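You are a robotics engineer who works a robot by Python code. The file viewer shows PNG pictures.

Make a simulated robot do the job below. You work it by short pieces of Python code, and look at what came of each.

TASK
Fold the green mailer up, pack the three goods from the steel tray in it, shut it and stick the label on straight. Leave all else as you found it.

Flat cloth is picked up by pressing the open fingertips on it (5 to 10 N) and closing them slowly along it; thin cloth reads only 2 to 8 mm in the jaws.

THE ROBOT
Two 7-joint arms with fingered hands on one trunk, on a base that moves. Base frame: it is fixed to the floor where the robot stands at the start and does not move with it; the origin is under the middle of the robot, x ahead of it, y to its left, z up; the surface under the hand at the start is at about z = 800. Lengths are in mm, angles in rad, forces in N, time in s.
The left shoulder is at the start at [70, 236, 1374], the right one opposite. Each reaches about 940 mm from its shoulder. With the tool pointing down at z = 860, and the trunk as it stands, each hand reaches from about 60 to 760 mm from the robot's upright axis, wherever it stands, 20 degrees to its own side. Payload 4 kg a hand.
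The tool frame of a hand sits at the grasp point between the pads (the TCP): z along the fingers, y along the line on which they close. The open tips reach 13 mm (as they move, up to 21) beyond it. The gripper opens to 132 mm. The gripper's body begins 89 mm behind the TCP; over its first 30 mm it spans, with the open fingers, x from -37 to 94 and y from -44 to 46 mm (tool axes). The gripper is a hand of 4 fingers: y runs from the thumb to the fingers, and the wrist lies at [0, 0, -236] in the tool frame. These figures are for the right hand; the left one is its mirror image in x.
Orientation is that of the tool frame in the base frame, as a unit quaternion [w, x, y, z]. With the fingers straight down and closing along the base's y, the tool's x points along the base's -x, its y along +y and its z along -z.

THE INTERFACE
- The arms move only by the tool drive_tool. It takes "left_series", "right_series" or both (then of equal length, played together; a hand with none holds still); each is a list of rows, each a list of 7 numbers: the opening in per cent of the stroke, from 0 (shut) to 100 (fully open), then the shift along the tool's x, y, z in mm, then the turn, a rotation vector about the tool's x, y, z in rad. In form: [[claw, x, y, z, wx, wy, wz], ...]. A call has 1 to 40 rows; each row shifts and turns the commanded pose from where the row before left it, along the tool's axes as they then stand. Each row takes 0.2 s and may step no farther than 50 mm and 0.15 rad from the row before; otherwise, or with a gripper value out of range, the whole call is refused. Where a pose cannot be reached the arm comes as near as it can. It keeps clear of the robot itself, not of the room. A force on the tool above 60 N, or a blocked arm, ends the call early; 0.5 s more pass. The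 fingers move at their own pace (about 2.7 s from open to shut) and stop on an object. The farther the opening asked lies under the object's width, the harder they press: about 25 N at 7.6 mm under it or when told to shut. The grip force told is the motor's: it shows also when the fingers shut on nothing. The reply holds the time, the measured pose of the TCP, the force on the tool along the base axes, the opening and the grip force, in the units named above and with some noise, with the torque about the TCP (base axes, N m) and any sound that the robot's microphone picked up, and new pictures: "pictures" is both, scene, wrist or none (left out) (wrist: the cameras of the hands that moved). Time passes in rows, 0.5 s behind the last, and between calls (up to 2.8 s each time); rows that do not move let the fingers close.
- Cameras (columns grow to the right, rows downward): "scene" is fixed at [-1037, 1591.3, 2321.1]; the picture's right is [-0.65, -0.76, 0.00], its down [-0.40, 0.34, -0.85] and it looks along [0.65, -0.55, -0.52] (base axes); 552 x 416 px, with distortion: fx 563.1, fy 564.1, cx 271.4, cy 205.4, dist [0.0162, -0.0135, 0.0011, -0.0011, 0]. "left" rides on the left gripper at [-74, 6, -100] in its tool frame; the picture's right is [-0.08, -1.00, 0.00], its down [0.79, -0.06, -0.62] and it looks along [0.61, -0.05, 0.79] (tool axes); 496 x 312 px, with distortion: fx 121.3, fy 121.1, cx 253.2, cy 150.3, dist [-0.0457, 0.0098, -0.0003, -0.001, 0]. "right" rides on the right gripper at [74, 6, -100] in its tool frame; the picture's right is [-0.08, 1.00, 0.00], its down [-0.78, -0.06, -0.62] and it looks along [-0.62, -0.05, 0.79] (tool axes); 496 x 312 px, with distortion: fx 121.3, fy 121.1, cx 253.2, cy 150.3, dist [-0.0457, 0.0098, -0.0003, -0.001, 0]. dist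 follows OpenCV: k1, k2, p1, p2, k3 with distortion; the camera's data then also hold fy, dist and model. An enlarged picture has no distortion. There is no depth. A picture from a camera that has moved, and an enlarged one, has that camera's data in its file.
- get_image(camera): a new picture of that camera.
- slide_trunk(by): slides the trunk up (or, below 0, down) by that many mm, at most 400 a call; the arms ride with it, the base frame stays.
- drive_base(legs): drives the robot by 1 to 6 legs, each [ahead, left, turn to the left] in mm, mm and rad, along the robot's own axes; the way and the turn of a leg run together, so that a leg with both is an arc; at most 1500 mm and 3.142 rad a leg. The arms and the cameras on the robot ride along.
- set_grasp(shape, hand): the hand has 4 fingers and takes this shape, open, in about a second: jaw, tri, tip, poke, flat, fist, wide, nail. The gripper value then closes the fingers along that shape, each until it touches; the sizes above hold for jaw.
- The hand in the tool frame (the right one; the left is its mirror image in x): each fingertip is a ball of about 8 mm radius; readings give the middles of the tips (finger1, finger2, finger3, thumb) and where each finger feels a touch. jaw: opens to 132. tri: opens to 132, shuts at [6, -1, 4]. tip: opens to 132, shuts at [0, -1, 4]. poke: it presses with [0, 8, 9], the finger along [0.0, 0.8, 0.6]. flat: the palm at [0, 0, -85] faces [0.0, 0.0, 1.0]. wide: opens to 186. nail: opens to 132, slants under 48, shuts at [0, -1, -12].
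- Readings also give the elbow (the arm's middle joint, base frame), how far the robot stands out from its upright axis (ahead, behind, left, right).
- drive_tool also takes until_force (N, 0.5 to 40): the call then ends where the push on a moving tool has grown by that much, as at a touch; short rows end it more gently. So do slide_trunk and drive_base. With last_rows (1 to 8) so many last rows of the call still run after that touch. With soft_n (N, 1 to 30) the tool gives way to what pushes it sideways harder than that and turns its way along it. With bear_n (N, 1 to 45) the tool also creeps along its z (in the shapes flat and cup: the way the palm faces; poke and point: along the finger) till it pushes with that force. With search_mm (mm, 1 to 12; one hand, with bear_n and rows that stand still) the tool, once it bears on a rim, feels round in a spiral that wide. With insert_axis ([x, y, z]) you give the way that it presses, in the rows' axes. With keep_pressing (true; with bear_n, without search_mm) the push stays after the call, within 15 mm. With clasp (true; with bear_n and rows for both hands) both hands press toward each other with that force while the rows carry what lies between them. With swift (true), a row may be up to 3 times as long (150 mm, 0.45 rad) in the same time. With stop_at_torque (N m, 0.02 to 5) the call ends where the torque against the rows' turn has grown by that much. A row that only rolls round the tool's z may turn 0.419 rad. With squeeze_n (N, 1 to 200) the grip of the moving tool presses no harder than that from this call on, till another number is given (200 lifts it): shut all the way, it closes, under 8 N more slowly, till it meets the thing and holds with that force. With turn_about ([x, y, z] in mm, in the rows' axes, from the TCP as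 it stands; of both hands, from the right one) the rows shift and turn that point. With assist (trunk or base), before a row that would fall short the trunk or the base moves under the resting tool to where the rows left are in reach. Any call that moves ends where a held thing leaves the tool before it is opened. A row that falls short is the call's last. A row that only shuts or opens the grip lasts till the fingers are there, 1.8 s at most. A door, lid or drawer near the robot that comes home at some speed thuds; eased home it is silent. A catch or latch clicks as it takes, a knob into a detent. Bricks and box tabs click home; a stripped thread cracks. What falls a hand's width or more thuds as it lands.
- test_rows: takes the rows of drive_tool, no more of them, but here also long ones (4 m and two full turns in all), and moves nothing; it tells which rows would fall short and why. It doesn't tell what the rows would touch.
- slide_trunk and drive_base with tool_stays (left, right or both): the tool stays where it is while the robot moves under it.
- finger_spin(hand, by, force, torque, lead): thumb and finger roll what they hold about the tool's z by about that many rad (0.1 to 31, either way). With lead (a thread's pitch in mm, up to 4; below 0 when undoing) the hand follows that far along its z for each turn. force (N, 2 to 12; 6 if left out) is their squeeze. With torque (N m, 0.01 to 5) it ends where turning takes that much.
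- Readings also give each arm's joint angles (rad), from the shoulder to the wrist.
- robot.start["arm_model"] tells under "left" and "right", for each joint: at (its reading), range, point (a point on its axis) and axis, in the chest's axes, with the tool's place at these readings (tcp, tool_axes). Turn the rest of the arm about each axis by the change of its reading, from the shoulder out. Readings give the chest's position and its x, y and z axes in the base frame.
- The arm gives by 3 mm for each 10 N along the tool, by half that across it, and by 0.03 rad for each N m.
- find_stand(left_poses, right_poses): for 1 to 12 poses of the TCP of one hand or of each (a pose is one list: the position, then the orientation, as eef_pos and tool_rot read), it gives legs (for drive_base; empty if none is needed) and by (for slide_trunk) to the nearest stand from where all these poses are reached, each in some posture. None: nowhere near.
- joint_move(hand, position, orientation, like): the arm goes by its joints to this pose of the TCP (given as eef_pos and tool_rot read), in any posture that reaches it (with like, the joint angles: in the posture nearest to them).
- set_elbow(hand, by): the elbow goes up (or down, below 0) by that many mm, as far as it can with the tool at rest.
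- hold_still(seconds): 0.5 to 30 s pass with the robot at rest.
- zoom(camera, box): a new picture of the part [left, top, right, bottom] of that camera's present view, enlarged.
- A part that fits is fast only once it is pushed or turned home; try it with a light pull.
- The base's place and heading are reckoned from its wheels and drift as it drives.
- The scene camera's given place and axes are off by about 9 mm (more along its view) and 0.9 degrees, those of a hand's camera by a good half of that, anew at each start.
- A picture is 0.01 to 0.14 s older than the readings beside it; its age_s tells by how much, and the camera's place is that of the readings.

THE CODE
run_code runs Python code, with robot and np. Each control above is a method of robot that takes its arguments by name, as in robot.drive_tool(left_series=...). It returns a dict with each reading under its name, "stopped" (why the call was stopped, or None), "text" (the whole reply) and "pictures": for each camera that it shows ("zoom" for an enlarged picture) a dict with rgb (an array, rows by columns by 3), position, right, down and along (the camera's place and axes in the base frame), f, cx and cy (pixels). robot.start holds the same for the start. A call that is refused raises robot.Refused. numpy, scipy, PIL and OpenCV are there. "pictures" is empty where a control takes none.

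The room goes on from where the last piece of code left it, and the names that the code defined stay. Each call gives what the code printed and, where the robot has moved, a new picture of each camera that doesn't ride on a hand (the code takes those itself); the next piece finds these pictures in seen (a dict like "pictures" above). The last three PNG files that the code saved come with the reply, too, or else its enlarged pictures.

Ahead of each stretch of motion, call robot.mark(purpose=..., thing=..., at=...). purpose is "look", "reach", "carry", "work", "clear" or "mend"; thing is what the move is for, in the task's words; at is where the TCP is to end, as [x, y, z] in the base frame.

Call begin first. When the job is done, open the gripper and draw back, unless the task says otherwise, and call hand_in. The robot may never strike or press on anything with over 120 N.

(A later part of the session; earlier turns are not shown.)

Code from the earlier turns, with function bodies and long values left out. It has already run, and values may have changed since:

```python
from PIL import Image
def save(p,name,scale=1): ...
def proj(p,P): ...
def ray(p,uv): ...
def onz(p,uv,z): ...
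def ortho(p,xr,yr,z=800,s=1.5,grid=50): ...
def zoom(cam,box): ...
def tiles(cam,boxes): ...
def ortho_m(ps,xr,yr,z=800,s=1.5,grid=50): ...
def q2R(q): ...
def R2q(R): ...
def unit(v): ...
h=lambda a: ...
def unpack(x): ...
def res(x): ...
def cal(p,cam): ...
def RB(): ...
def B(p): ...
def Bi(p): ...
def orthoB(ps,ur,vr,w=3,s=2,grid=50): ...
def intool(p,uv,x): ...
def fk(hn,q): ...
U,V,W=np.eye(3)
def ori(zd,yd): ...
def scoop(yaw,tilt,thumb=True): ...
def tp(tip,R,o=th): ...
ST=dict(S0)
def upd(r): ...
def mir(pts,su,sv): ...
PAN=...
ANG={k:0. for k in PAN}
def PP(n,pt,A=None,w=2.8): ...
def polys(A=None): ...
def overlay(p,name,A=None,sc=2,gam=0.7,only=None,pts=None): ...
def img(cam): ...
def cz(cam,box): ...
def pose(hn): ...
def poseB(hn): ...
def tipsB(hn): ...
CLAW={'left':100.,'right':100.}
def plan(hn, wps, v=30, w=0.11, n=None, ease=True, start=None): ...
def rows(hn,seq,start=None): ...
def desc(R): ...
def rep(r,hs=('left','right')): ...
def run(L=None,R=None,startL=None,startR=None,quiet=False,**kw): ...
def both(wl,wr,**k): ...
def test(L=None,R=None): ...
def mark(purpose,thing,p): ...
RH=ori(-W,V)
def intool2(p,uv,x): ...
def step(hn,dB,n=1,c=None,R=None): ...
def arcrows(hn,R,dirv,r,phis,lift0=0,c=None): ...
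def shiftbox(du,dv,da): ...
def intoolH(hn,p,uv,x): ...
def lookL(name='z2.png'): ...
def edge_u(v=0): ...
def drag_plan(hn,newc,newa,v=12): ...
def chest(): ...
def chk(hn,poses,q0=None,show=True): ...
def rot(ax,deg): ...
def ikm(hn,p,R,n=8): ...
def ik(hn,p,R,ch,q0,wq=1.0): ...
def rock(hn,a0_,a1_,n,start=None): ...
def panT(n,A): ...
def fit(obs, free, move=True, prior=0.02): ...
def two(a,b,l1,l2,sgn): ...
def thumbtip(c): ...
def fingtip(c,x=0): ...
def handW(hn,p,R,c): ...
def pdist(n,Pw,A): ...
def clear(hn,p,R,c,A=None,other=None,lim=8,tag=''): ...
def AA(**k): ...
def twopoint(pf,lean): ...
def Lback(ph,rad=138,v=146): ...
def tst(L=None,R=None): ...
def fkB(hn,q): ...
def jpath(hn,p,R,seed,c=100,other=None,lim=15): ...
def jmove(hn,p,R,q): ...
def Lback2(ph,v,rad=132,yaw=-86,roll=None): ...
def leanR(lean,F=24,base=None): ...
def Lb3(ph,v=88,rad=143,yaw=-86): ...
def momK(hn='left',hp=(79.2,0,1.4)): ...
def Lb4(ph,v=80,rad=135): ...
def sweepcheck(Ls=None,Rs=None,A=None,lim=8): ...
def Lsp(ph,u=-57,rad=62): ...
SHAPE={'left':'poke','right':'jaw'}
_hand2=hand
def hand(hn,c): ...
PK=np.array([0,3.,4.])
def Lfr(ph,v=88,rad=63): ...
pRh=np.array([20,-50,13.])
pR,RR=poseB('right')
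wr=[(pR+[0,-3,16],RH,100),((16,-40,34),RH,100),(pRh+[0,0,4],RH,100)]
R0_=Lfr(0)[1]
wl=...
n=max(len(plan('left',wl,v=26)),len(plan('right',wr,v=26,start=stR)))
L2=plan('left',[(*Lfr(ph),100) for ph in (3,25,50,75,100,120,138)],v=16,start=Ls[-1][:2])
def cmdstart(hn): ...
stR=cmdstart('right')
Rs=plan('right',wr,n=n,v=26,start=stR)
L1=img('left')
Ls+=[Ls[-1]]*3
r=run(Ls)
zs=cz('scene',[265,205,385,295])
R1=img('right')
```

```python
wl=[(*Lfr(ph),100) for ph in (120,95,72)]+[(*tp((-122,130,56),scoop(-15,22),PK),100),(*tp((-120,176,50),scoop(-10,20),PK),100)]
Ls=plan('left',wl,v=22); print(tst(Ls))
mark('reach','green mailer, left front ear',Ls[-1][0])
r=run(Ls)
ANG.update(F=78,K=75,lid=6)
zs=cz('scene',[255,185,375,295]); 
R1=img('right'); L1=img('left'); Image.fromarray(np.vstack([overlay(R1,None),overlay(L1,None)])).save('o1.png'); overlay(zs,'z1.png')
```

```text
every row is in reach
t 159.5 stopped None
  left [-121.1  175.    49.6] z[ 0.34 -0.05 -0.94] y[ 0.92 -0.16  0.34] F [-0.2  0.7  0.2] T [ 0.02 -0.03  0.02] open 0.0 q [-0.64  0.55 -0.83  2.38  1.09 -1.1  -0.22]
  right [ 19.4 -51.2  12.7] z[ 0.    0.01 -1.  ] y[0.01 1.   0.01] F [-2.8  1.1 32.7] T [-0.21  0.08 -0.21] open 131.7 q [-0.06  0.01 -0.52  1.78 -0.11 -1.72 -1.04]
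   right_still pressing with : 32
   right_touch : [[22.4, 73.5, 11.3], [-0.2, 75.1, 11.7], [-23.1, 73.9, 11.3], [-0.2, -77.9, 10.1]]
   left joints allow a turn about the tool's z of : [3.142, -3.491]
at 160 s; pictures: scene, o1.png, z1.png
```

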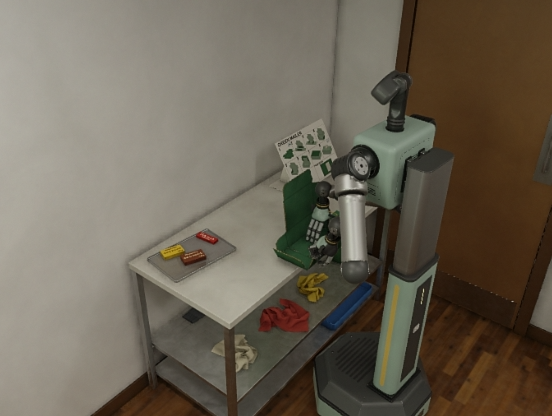

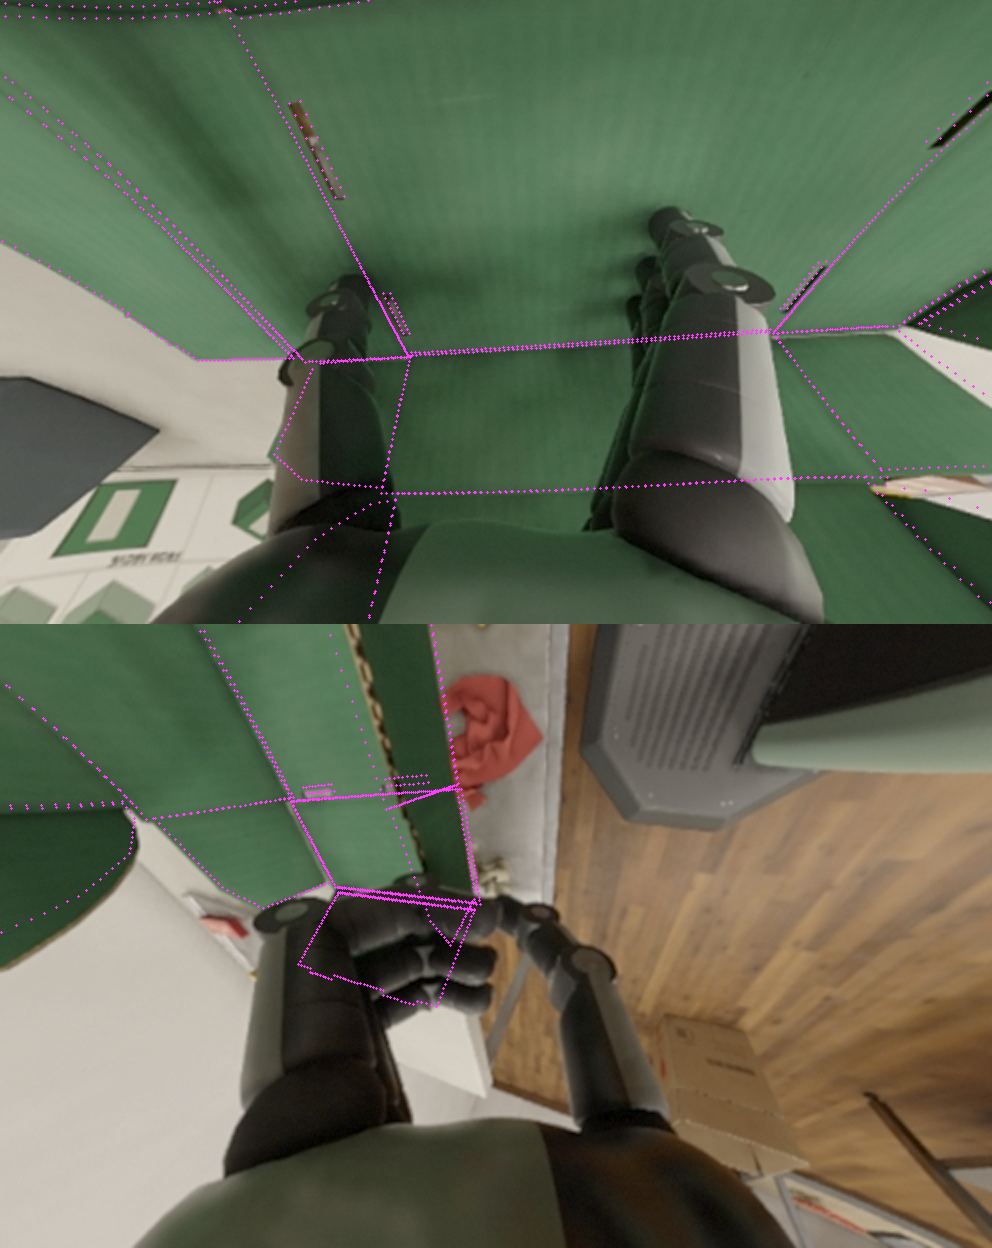

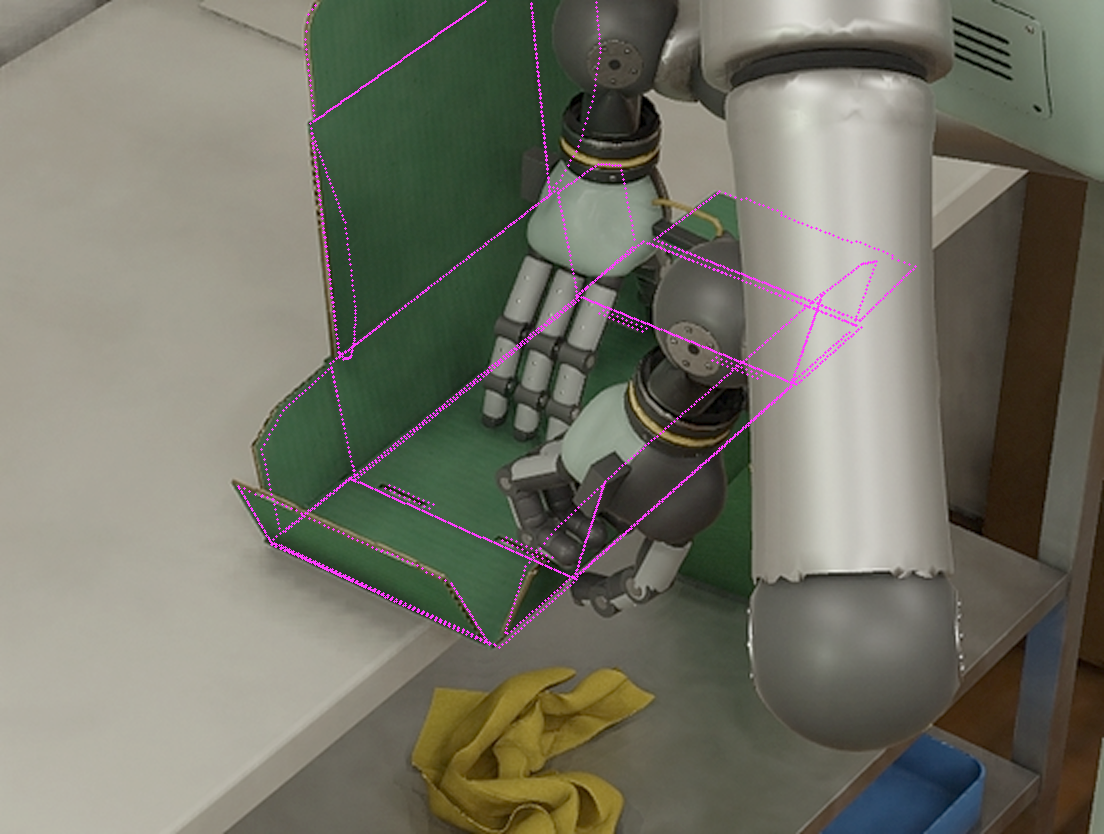

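```python
ANG.update(F=75,K=74,lid=6,dL=43,sL=29,iL=29)
def earA(n,e,k=22):
    w=n[1]; return AA(**{n:e,w:min(91,ANG[w]+k*np.cos(np.radians(e))*min(1,e/15))})
def eartip(n,e,s=46,r=56,k=22):
    su=-1 if n[1]=='F' else 1; sv=1 if n[2]=='L' else -1
    return PP(n,(su*(79.2+s),sv*(121+r),-9.6),earA(n,e,k))
def minclear(hn,p,R,c,A,skip,other=None):
    n,Pw,r=handW(hn,p,R,c); m=1e9
    for k in PAN:
        d=pdist(k,Pw,A)-r
        if k==skip: d=np.array([x+8 if not a.endswith('tip') or a[0]=='f' else 99 for a,x in zip(n,d)])
        m=min(m,d.min())
    if other is not None:
        n2,P2,r2=handW('left' if hn=='right' else 'right',*other); m=min(m,((np.linalg.norm(Pw[:,None]-P2[None],axis=2)-r2[None]).min(1)-r).min()-8)
    return m
oR_=(*poseB('right'),100)
def LeF(e): return tp(eartip('eFL',e),scoop(np.interp(e,[0,90,150],[-12,-70,-100]),25),PK)
for e in (0,30,60,90,120,150): clear('left',*LeF(e),100,earA('eFL',e),oR_,tag=e)
ANG['eFL']=85
for e in (0,25,50,75,100,125,150):
    best=[]
    for yaw in (-120,-105,-90,-75,-60,-45,-30):
        for tilt in (25,40,55):
            for roll in (-40,0,40):
                R=scoop(yaw,tilt)@rot(W,roll); best.append((round(minclear('left',*tp(eartip('eKL',e,s=42),R,PK),100,earA('eKL',e),'eKL',oR_),1),yaw,tilt,roll))
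    best.sort(reverse=True); print(e,eartip('eKL',e,s=42).round(),best[:9])
ANG['eFL']=0
```

```text
0 left [-106.  178.   45.] eFL/ttip:0.1 eFL/f0:2.6 eFL/f1:5.6 eFL/ftip:5.6 eFL/t0:7.0
30 left [-64. 177.  49.] eFL/ttip:0.1 eFL/f0:5.3 eFL/f1:7.2 eFL/t0:7.9
60 left [-42. 162.  53.] eFL/ttip:0.1 eFL/f0:3.7 eFL/ftip:6.4 eFL/t0:7.7
90 left [-39. 136.  63.] eFL/ttip:0.1 eFL/ftip:6.7 eFL/f0:6.7 eFL/t0:7.4
120 left [-51. 107.  69.] eFL/ttip:0.1 eFL/t0:6.8
150 left [-73.  82.  63.] eFL/ttip:0.1 eFL/t0:5.6
0 [101. 177.  39.] [(np.float64(12.2), -120, 55, 0), (np.float64(12.0), -120, 55, 40), (np.float64(11.9), -120, 40, 0), (np.float64(11.1), -120, 40, 40), (np.float64(10.4), -105, 55, 0), (np.float64(9.9), -105, 55, 40), (np.float64(9.9), -105, 40, 0), (np.float64(9.3), -105, 40, 40), (np.float64(8.5), -90, 55, 0)]
25 [ 65. 176.  43.] [(np.float64(16.0), -120, 40, 40), (np.float64(13.0), -105, 40, 40), (np.float64(11.2), -105, 55, 40), (np.float64(9.5), -120, 55, 40), (np.float64(8.8), -120, 40, 0), (np.float64(7.1), -105, 25, -40), (np.float64(5.5), -120, 25, -40), (np.float64(5.1), -90, 40, 40), (np.float64(4.7), -120, 55, 0)]
50 [ 45. 165.  45.] [(np.float64(14.2), -120, 55, 40), (np.float64(4.2), -75, 40, -40), (np.float64(4.1), -60, 40, -40), (np.float64(3.3), -30, 55, 40), (np.float64(3.1), -120, 40, 40), (np.float64(2.8), -105, 55, 40), (np.float64(1.8), -90, 40, -40), (np.float64(0.5), -105, 40, 40), (np.float64(0.2), -45, 40, -40)]
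75 [ 36. 146.  52.] [(np.float64(15.4), -75, 40, 40), (np.float64(12.3), -45, 40, 40), (np.float64(11.9), -30, 40, 40), (np.float64(11.9), -60, 40, 40), (np.float64(10.4), -90, 40, 40), (np.float64(9.9), -30, 55, 0), (np.float64(9.6), -120, 55, 40), (np.float64(9.5), -30, 55, 40), (np.float64(7.0), -45, 25, 40)]
100 [ 40. 122.  60.] [(np.float64(16.0), -45, 40, 40), (np.float64(15.9), -60, 40, 40), (np.float64(15.5), -30, 40, 40), (np.float64(15.2), -45, 25, 40), (np.float64(14.9), -60, 55, 0), (np.float64(14.9), -60, 25, 0), (np.float64(14.3), -45, 40, 0), (np.float64(14.3), -75, 40, 40), (np.float64(14.0), -45, 55, 0)]
125 [54. 98. 63.] [(np.float64(16.0), -30, 25, 40), (np.float64(16.0), -60, 25, 0), (np.float64(15.8), -30, 40, 40), (np.float64(15.8), -45, 25, 0), (np.float64(15.6), -45, 25, 40), (np.float64(15.6), -60, 40, 0), (np.float64(15.5), -45, 40, 40), (np.float64(15.4), -45, 40, 0), (np.float64(15.1), -30, 25, 0)]
150 [73. 78. 57.] [(np.float64(15.7), -60, 25, -40), (np.float64(15.6), -30, 25, 0), (np.float64(15.5), -45, 25, 0), (np.float64(15.0), -30, 25, 40), (np.float64(15.0), -60, 25, 0), (np.float64(14.9), -45, 25, -40), (np.float64(14.7), -30, 40, 0), (np.float64(14.6), -45, 40, 0), (np.float64(14.5), -30, 40, 40)]
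at 160 s; pictures: none, as the robot has not moved
```

```python
Ls=plan('left',[(*LeF(e),100) for e in (8,30,60,90,120,150)],v=16); Ls+=[Ls[-1]]*2
t=tst(Ls); print(t)
if 'every row' in t:
    mark('work','green mailer, left front ear',Ls[-1][0])
    r=run(Ls)
    A=earA('eFL',150)
    zs=cz('scene',[255,185,375,295]); 
    R1=img('right'); L1=img('left'); Image.fromarray(np.vstack([overlay(R1,None,A),overlay(L1,None,A)])).save('o1.png'); overlay(zs,'z1.png',A)
```

```text
every row is in reach
t 163.9 stopped None
  left [-72.2  84.2  63.9] z[-0.07 -0.42 -0.91] y[-0.16 -0.89  0.42] F [1.  0.8 0.4] T [-0.03 -0.02  0.  ] open 0.0 q [ 0.22  0.8  -0.84  2.18 -1.24 -0.6   0.71]
  right [ 19.4 -51.3  12. ] z[ 0.    0.01 -1.  ] y[0.01 1.   0.01] F [-3.7  0.4 33.3] T [-0.16 -0.01 -0.25] open 131.7 q [-0.06  0.01 -0.52  1.78 -0.11 -1.72 -1.04]
   left_mean force : [0.31, 0.17, 0.36]
   left_touch : [None, None, None, [-5.8, 3.8, 14.5]]
   right_mean force : [-5.11, -1.3, 33.19]
   right_still pressing with : 32
   right_touch : [[22.6, 75.0, 11.1], [-0.3, 73.1, 11.9], [-22.6, 75.1, 11.1], [0.2, -78.1, 9.9]]
   left joints allow a turn about the tool's z of : [3.84, -2.269]
at 164 s; pictures: scene, o1.png, z1.png
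```

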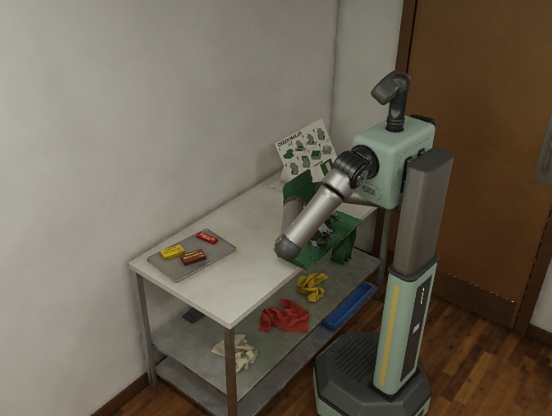

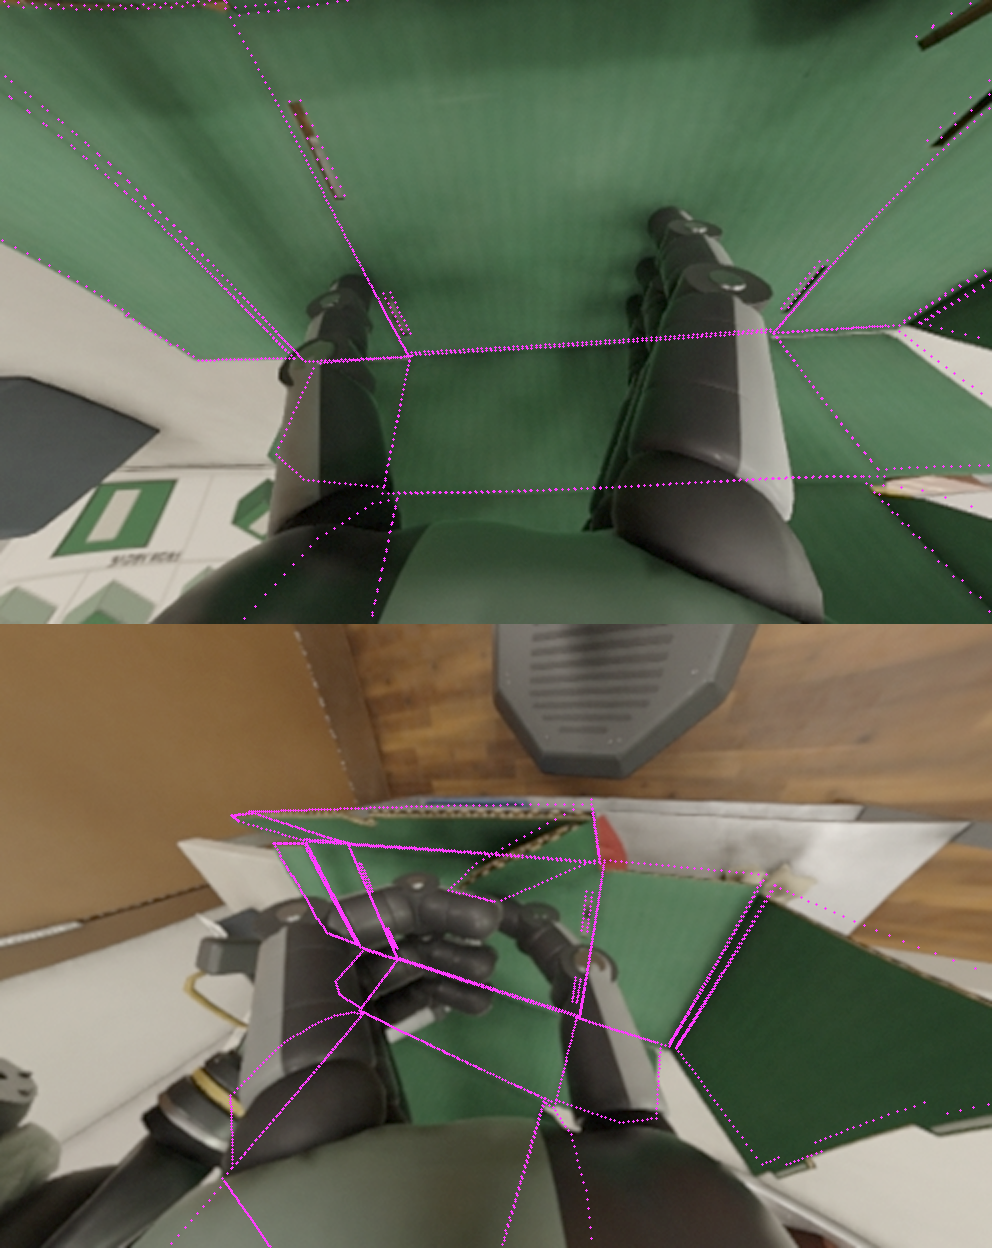

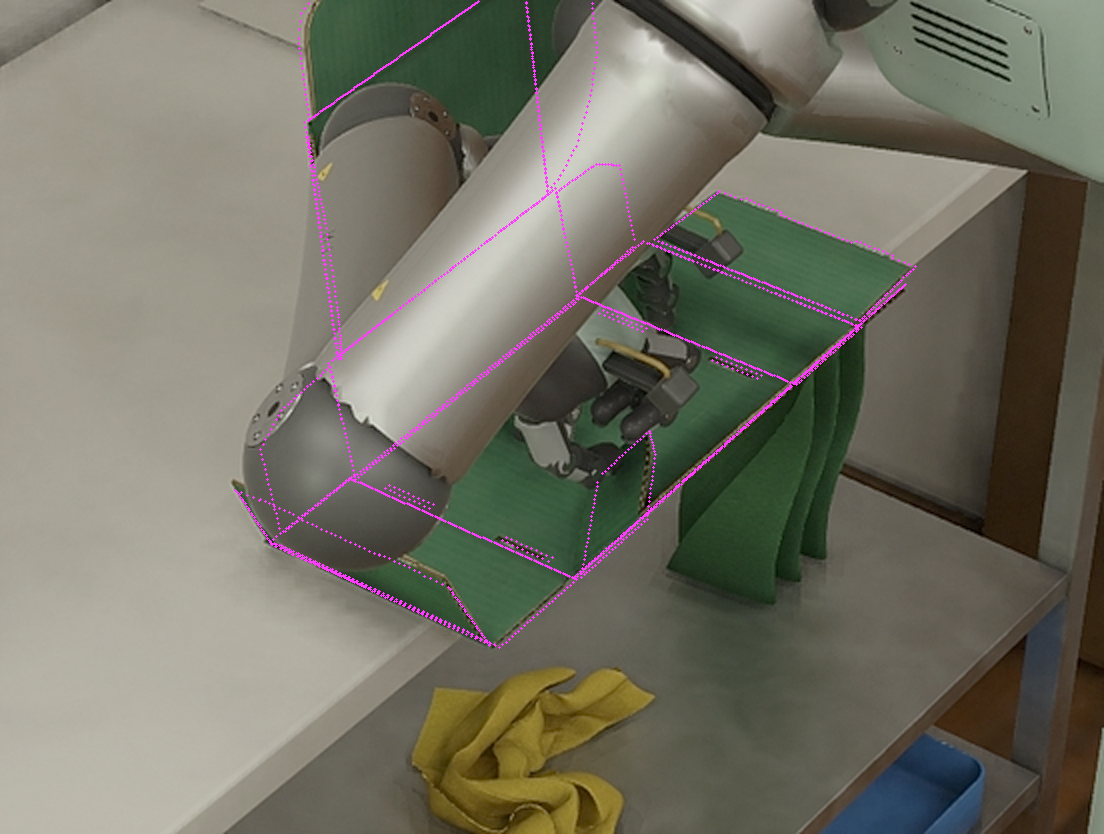

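```python
def LeK(e):
    es=[0,25,50,75,100,125,150]
    R=scoop(np.interp(e,es,[-100,-100,-95,-75,-55,-45,-45]),np.interp(e,es,[48,45,45,40,38,30,27]))@rot(W,np.interp(e,es,[25,42,48,42,35,20,10]))
    return tp(eartip('eKL',e,s=43),R,PK)
ANG['eFL']=82
wl=[(*LeF(125),100),(*tp(eartip('eFL',92)+[0,6,4],scoop(-80,28),PK),100),(*tp((0,185,92),scoop(-90,40)@rot(W,10),PK),100),(*tp((75,225,98),scoop(-100,48)@rot(W,20),PK),100),(*tp((116,205,62),LeK(0)[1],PK),100),(*tp((114,180,40),LeK(0)[1],PK),100)]
Ls=plan('left',wl,v=26); sweepcheck(Ls[5:]); t=tst(Ls); print(t)
L2=plan('left',[(*LeK(e),100) for e in (8,25,50,75,100,125,150)],v=16,start=Ls[-1][:2]); print(tst(Ls+L2))
for e in (8,25,38,50,62,75,100,125,150): clear('left',*LeK(e),100,earA('eKL',e),oR_,tag=e,lim=5)
if 'every row' in t:
    mark('reach','green mailer, left back ear',Ls[-1][0])
    r=run(Ls)
    zs=cz('scene',[255,185,375,295]); 
    R1=img('right'); L1=img('left'); Image.fromarray(np.vstack([overlay(R1,None),overlay(L1,None)])).save('o1.png'); overlay(zs,'z1.png')
```

```text
12 left [116. 184.  41.] eKL/f0:5.5 eKL/ftip:7.8
every row is in reach
every row is in reach
8 left [ 88. 182.  45.] eKL/ttip:0.1
25 left [ 67. 180.  45.] eKL/ttip:0.1
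38 left [ 55. 176.  45.] eKL/ttip:0.1
50 left [ 47. 169.  47.] eKL/ttip:0.1
62 left [ 41. 161.  50.] eKL/ttip:0.1
75 left [ 37. 151.  55.] eKL/ttip:0.1
100 left [ 39. 127.  63.] eKL/ttip:0.1
125 left [ 52. 102.  66.] eKL/ttip:0.1
150 left [70. 82. 60.] eKL/ttip:0.1
t 168.6 stopped None
  left [115.  183.6  40.3] z[-0.13 -0.73 -0.67] y[-0.51 -0.53  0.68] F [ 0.  -0.3  0.2] T [-0.02 -0.01  0.02] open 0.0 q [ 0.51  0.84 -0.83  1.31 -1.19  0.28 -0.39]
  right [ 19.5 -51.5  11.9] z[-0.    0.01 -1.  ] y[0.01 1.   0.01] F [-5.1  0.1 31.6] T [-0.2   0.05 -0.2 ] open 131.6 q [-0.06  0.01 -0.52  1.78 -0.11 -1.73 -1.04]
   right_still pressing with : 32
   right_touch : [[23.2, 75.1, 11.3], [-0.1, 74.6, 10.8], [-22.5, 75.3, 10.8], [0.6, -77.4, 9.5]]
   left joints allow a turn about the tool's z of : [3.316, -3.491]
at 169 s; pictures: scene, o1.png, z1.png
```

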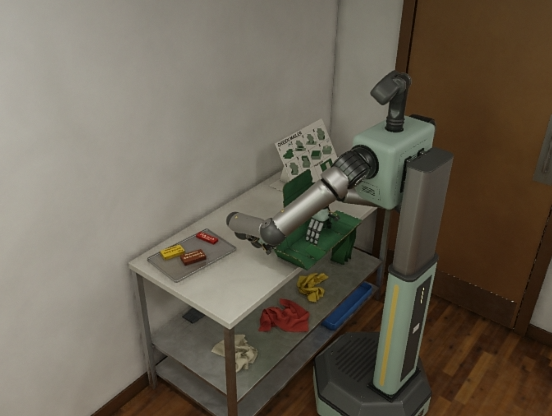

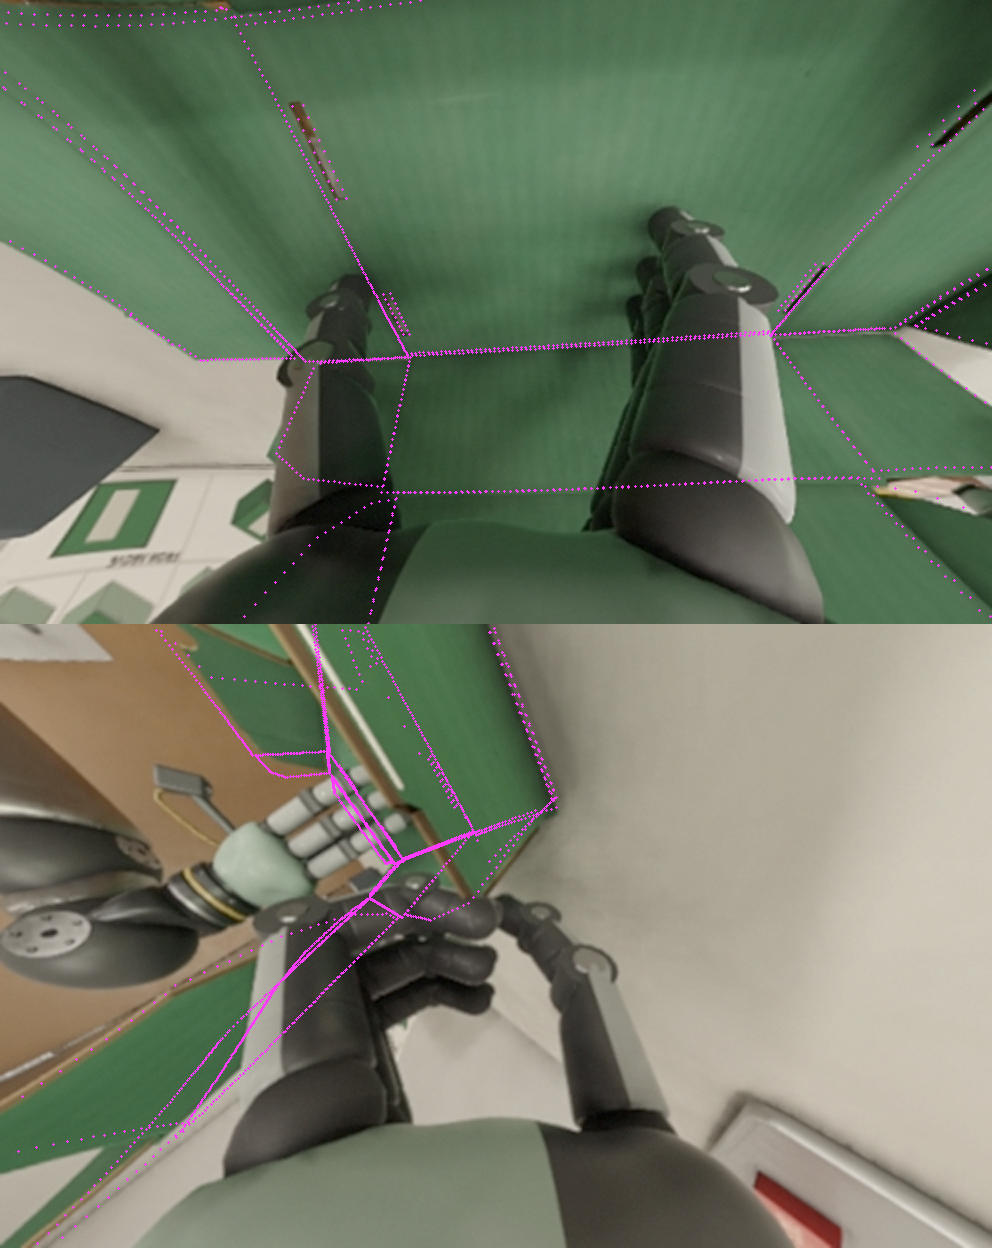

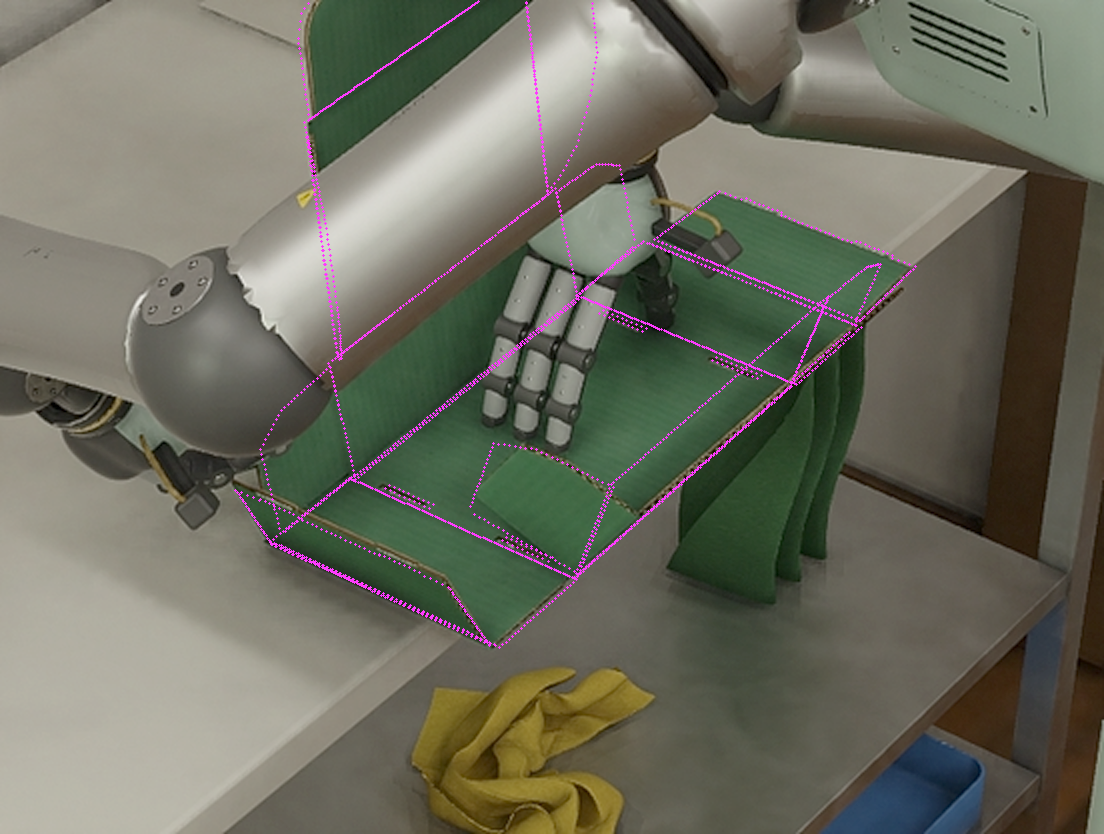

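```python
import time
names=['img','cz','zoom','save','overlay','orthoB','proj','ray','onz','fit','PP','AA','poseB','tipsB','upd','rep','plan','run','tst','step','mark','ori','scoop','rot','tp','thumbtip','fingtip','clear','sweepcheck','minclear','chk','ik','fkB','momK','leanR','drag_plan','Lsp','Lfr','earA','eartip','LeF','LeK','cmdstart','jpath','jmove','shiftbox','B','Bi']
PL=img('left'); PR=img('right'); PS=img('scene')
c=proj(PS,B([[40,0,40]]))[0]; print(c)
Z=cz('scene',[c[0]-75,c[1]-56,c[0]+75,c[1]+56]); print(Z['rgb'].shape)
overlay(Z,'a.png',only=[]); overlay(PL,'b.png'); overlay(PR,'c.png')
for hn in ('left','right'): print(hn,poseB(hn)[0].round(1),desc(poseB(hn)[1]),ST[hn+'_joint angles'])
```

```text
[311.3  231.93]
(417, 552, 3)
left [115.  183.6  40.3] z[-0.13 -0.73 -0.67] y[-0.51 -0.53  0.68] [0.51, 0.836, -0.831, 1.309, -1.185, 0.283, -0.391]
right [ 19.5 -51.5  11.9] z[-0.    0.01 -1.  ] y[0.01 1.   0.01] [-0.059, 0.007, -0.518, 1.782, -0.108, -1.726, -1.044]
at 169 s; pictures: a.png, b.png, c.png
```

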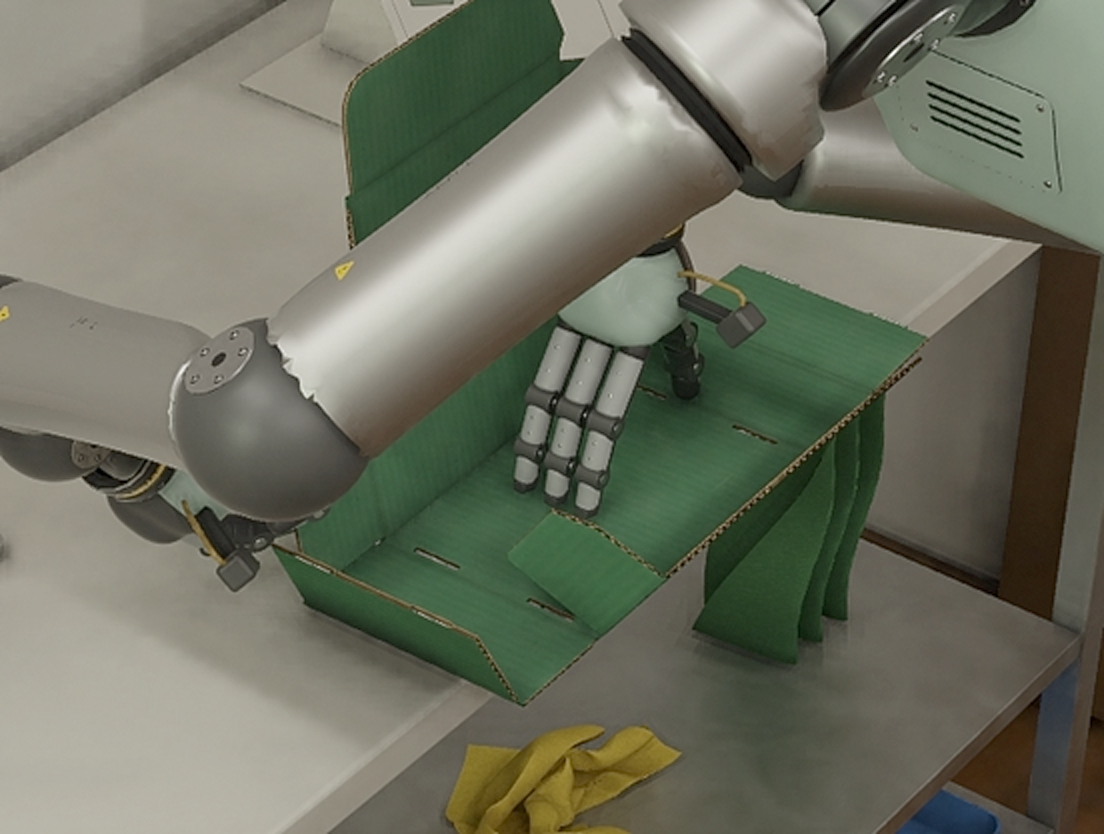

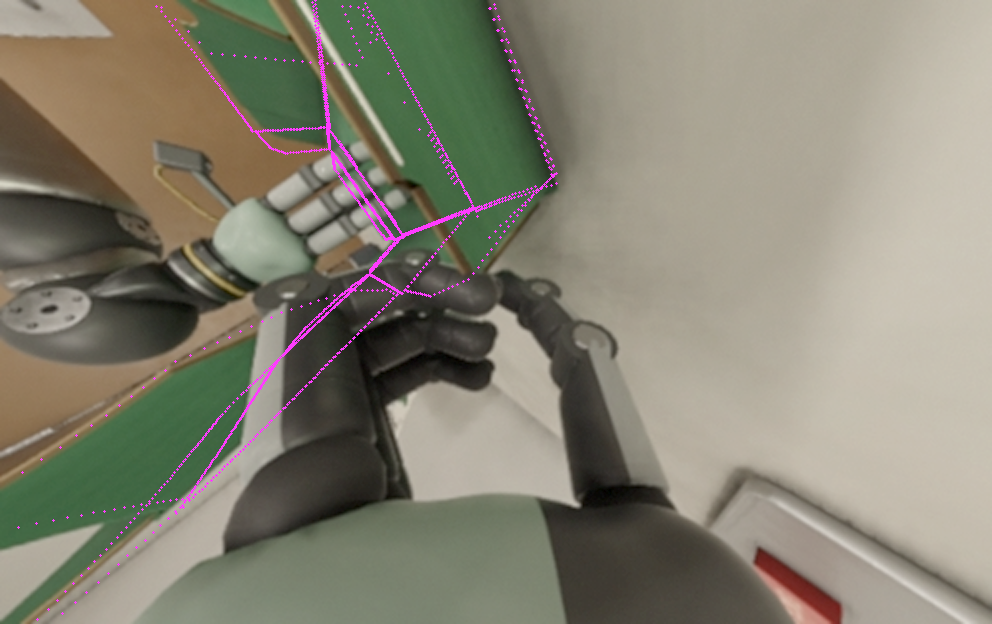

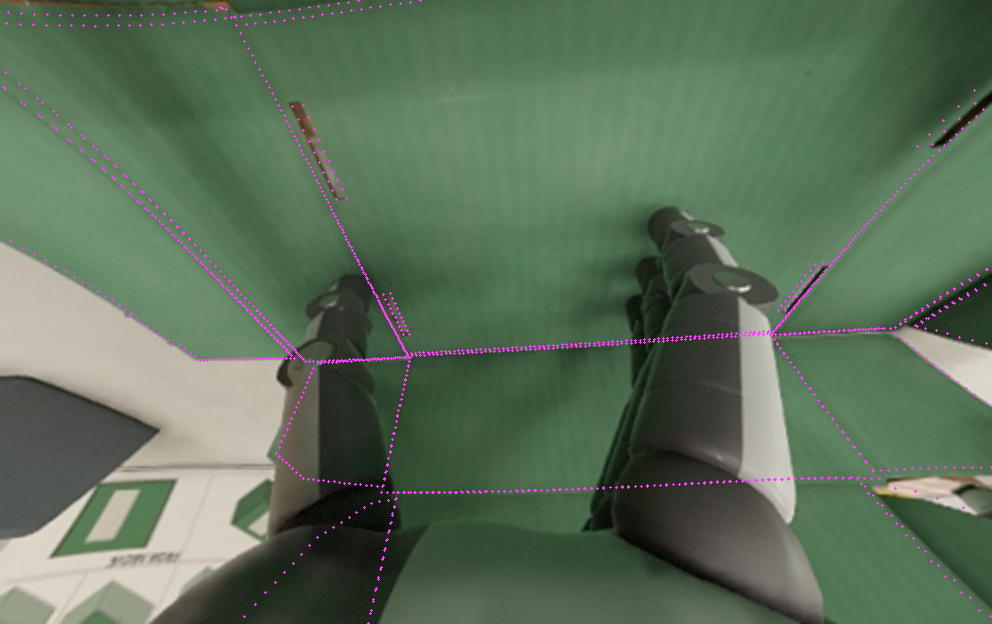

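```python
ANG['F']=58
overlay(Z,'a.png')
ZR=cz('right',[0,0,248,156]); overlay(ZR,'b.png')
ZL=cz('left',[60,0,330,170]); overlay(ZL,'c.png',only=[])
```

```text
at 169 s; pictures: a.png, b.png, c.png
```

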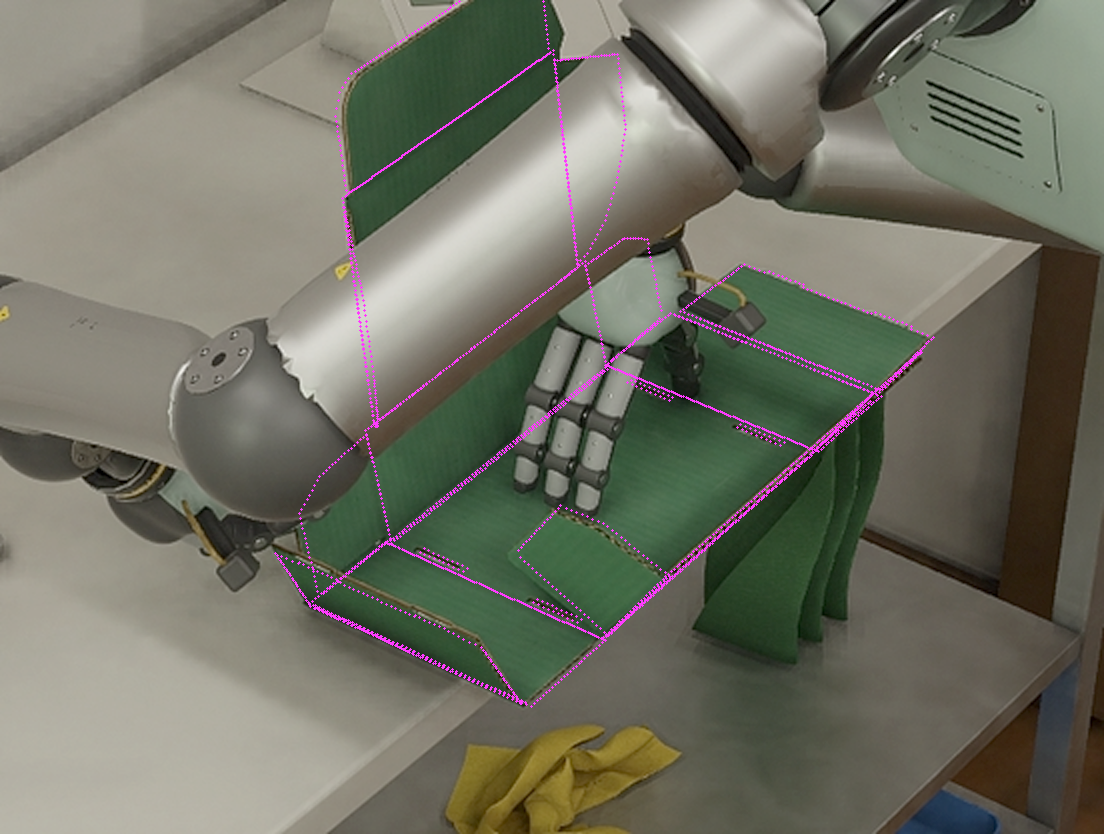

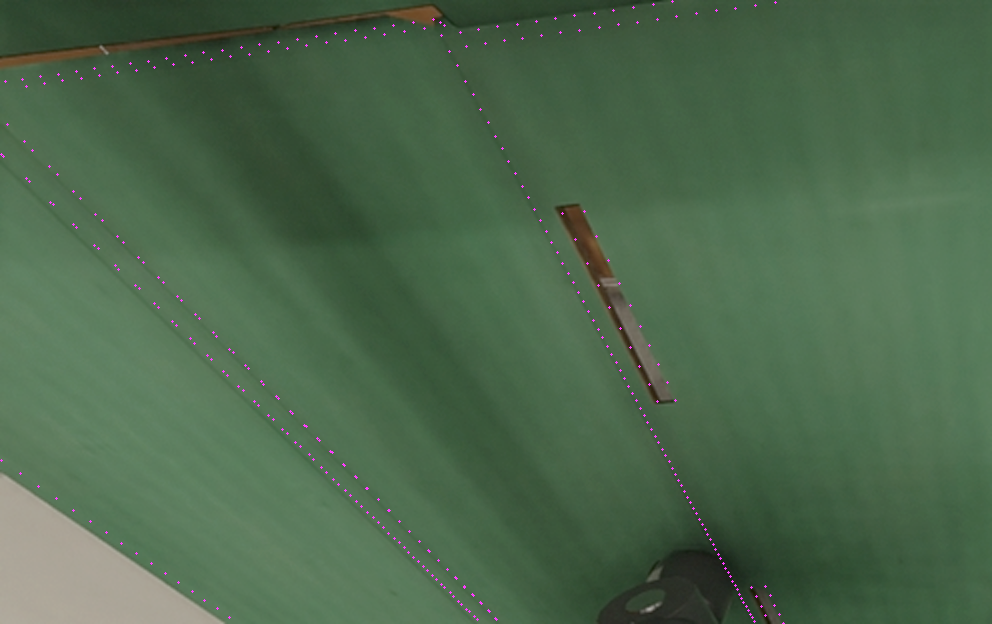

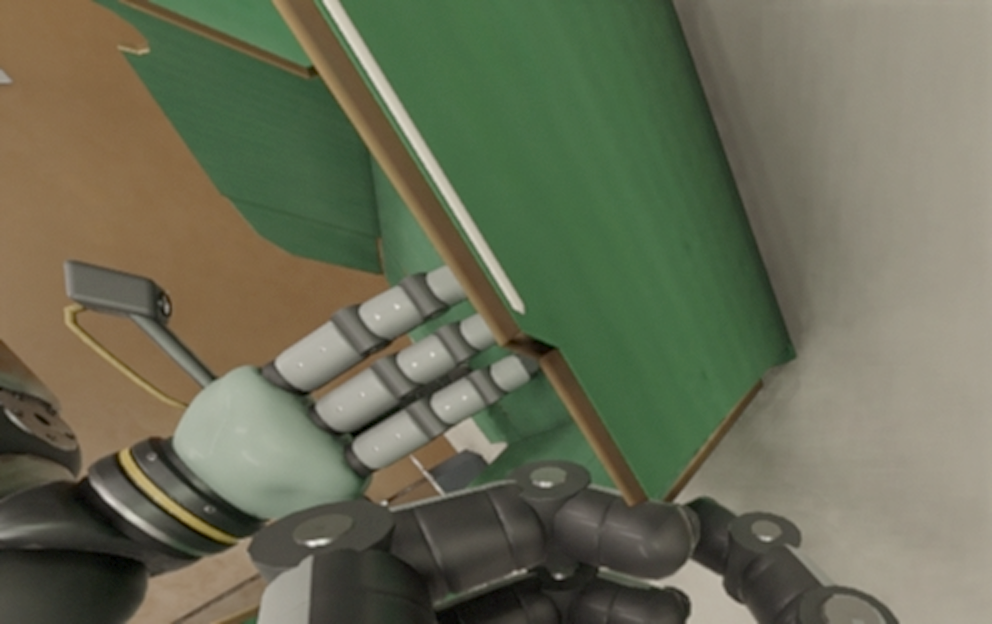

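```python
def LeK2(e,s1=24,r1=62):
    R=LeK(e)[1]
    s=np.interp(e,[0,50,110,150],[43,43,s1,s1]); r=np.interp(e,[0,50,110],[56,56,r1])
    k=22 if e<90 else 10
    return tp(eartip('eKL',e,s=s,r=r,k=k),R,PK)
oth=(*poseB('right'),100)
for s1 in (30,24,18):
  print('s1',s1)
  for e in (8,25,50,75,100,125,145):
    p,R=LeK2(e,s1); A=earA('eKL',e,22 if e<90 else 10)
    clear('left',p,R,100,A,oth,lim=7,tag=e)
```

```text
s1 30
8 left [ 88. 182.  45.] eKL/ttip:0.1 eKL/t0:5.3 eKL/f0:6.1 eKL/ftip:6.7
25 left [ 67. 180.  45.] eKL/ttip:0.1
50 left [ 47. 169.  47.] eKL/ttip:0.1
75 left [ 34. 151.  50.] eKL/ttip:0.1
100 left [ 29. 126.  53.] eKL/ttip:0.1
125 left [35. 98. 52.] eKL/ttip:0.1
145 left [48. 80. 49.] eKL/ttip:0.1 eKL/f1:6.7
s1 24
8 left [ 88. 182.  45.] eKL/ttip:0.1 eKL/t0:5.3 eKL/f0:6.1 eKL/ftip:6.7
25 left [ 67. 180.  45.] eKL/ttip:0.1
50 left [ 47. 169.  47.] eKL/ttip:0.1
75 left [ 34. 151.  47.] eKL/ttip:0.1 eKL/f0:5.9
100 left [ 27. 126.  48.] eKL/ttip:0.1 eKL/f1:5.7 eKL/f0:5.8
125 left [33. 98. 47.] eKL/ttip:0.1 eKL/f1:2.4 eKL/f0:5.1
145 left [46. 80. 44.] eKL/ttip:0.1 eKL/f1:2.2 eKL/f0:4.9
s1 18
8 left [ 88. 182.  45.] eKL/ttip:0.1 eKL/t0:5.3 eKL/f0:6.1 eKL/ftip:6.7
25 left [ 67. 180.  45.] eKL/ttip:0.1
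50 left [ 47. 169.  47.] eKL/ttip:0.1
75 left [ 33. 151.  45.] eKL/ttip:0.1 eKL/f0:4.4 eKL/f1:5.4
100 left [ 26. 126.  43.] eKL/ttip:0.1 eKL/f1:1.4 eKL/f0:2.9
125 left [30. 98. 41.] eKL/f1:-1.8 eKL/ttip:0.1 eKL/f0:4.0
145 left [43. 80. 38.] eKL/f1:-1.3 eKL/ttip:0.1 eKL/f0:4.5
at 169 s; pictures: none, as the robot has not moved
```

```python
seq=plan('left',[(*LeK2(e,27),100) for e in (8,25,50,75,100,125,143)],v=16)
print(len(seq),tst(seq))
mark('work','mailer: left back ear',seq[-1][0])
r=run(L=seq)
PL=img('left'); PR=img('right')
A=earA('eKL',143,10)
overlay(PL,'a.png',A,only=['K','eKL','lid','dL']); overlay(PR,'b.png',A,only=['K','eKL','lid','dL','eFL'])
```

```text
23 every row is in reach
t 173.7 stopped None
  left [45.8 81.9 44.9] z[ 0.33 -0.33 -0.88] y[ 0.45 -0.77  0.46] F [0.8 0.9 2.1] T [ 0.01 -0.05  0.01] open 0.0 q [ 0.    0.66 -0.64  2.08 -0.78 -0.96  0.78]
  right [ 19.8 -51.3  11.8] z[-0.    0.01 -1.  ] y[0.01 1.   0.01] F [-3.4  0.1 30. ] T [-0.17  0.13 -0.11] open 131.3 q [-0.06  0.01 -0.52  1.78 -0.11 -1.73 -1.04]
   left_touch : [None, None, [21.4, 24.4, -20.9], None]
   right_still pressing with : 32
   right_touch : [[23.5, 75.3, 10.8], [0.5, 76.4, 11.6], [-23.0, 73.5, 11.0], [-0.1, -78.1, 10.5]]
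   left joints allow a turn about the tool's z of : [4.712, -2.618]
at 174 s; pictures: scene, a.png, b.png
```

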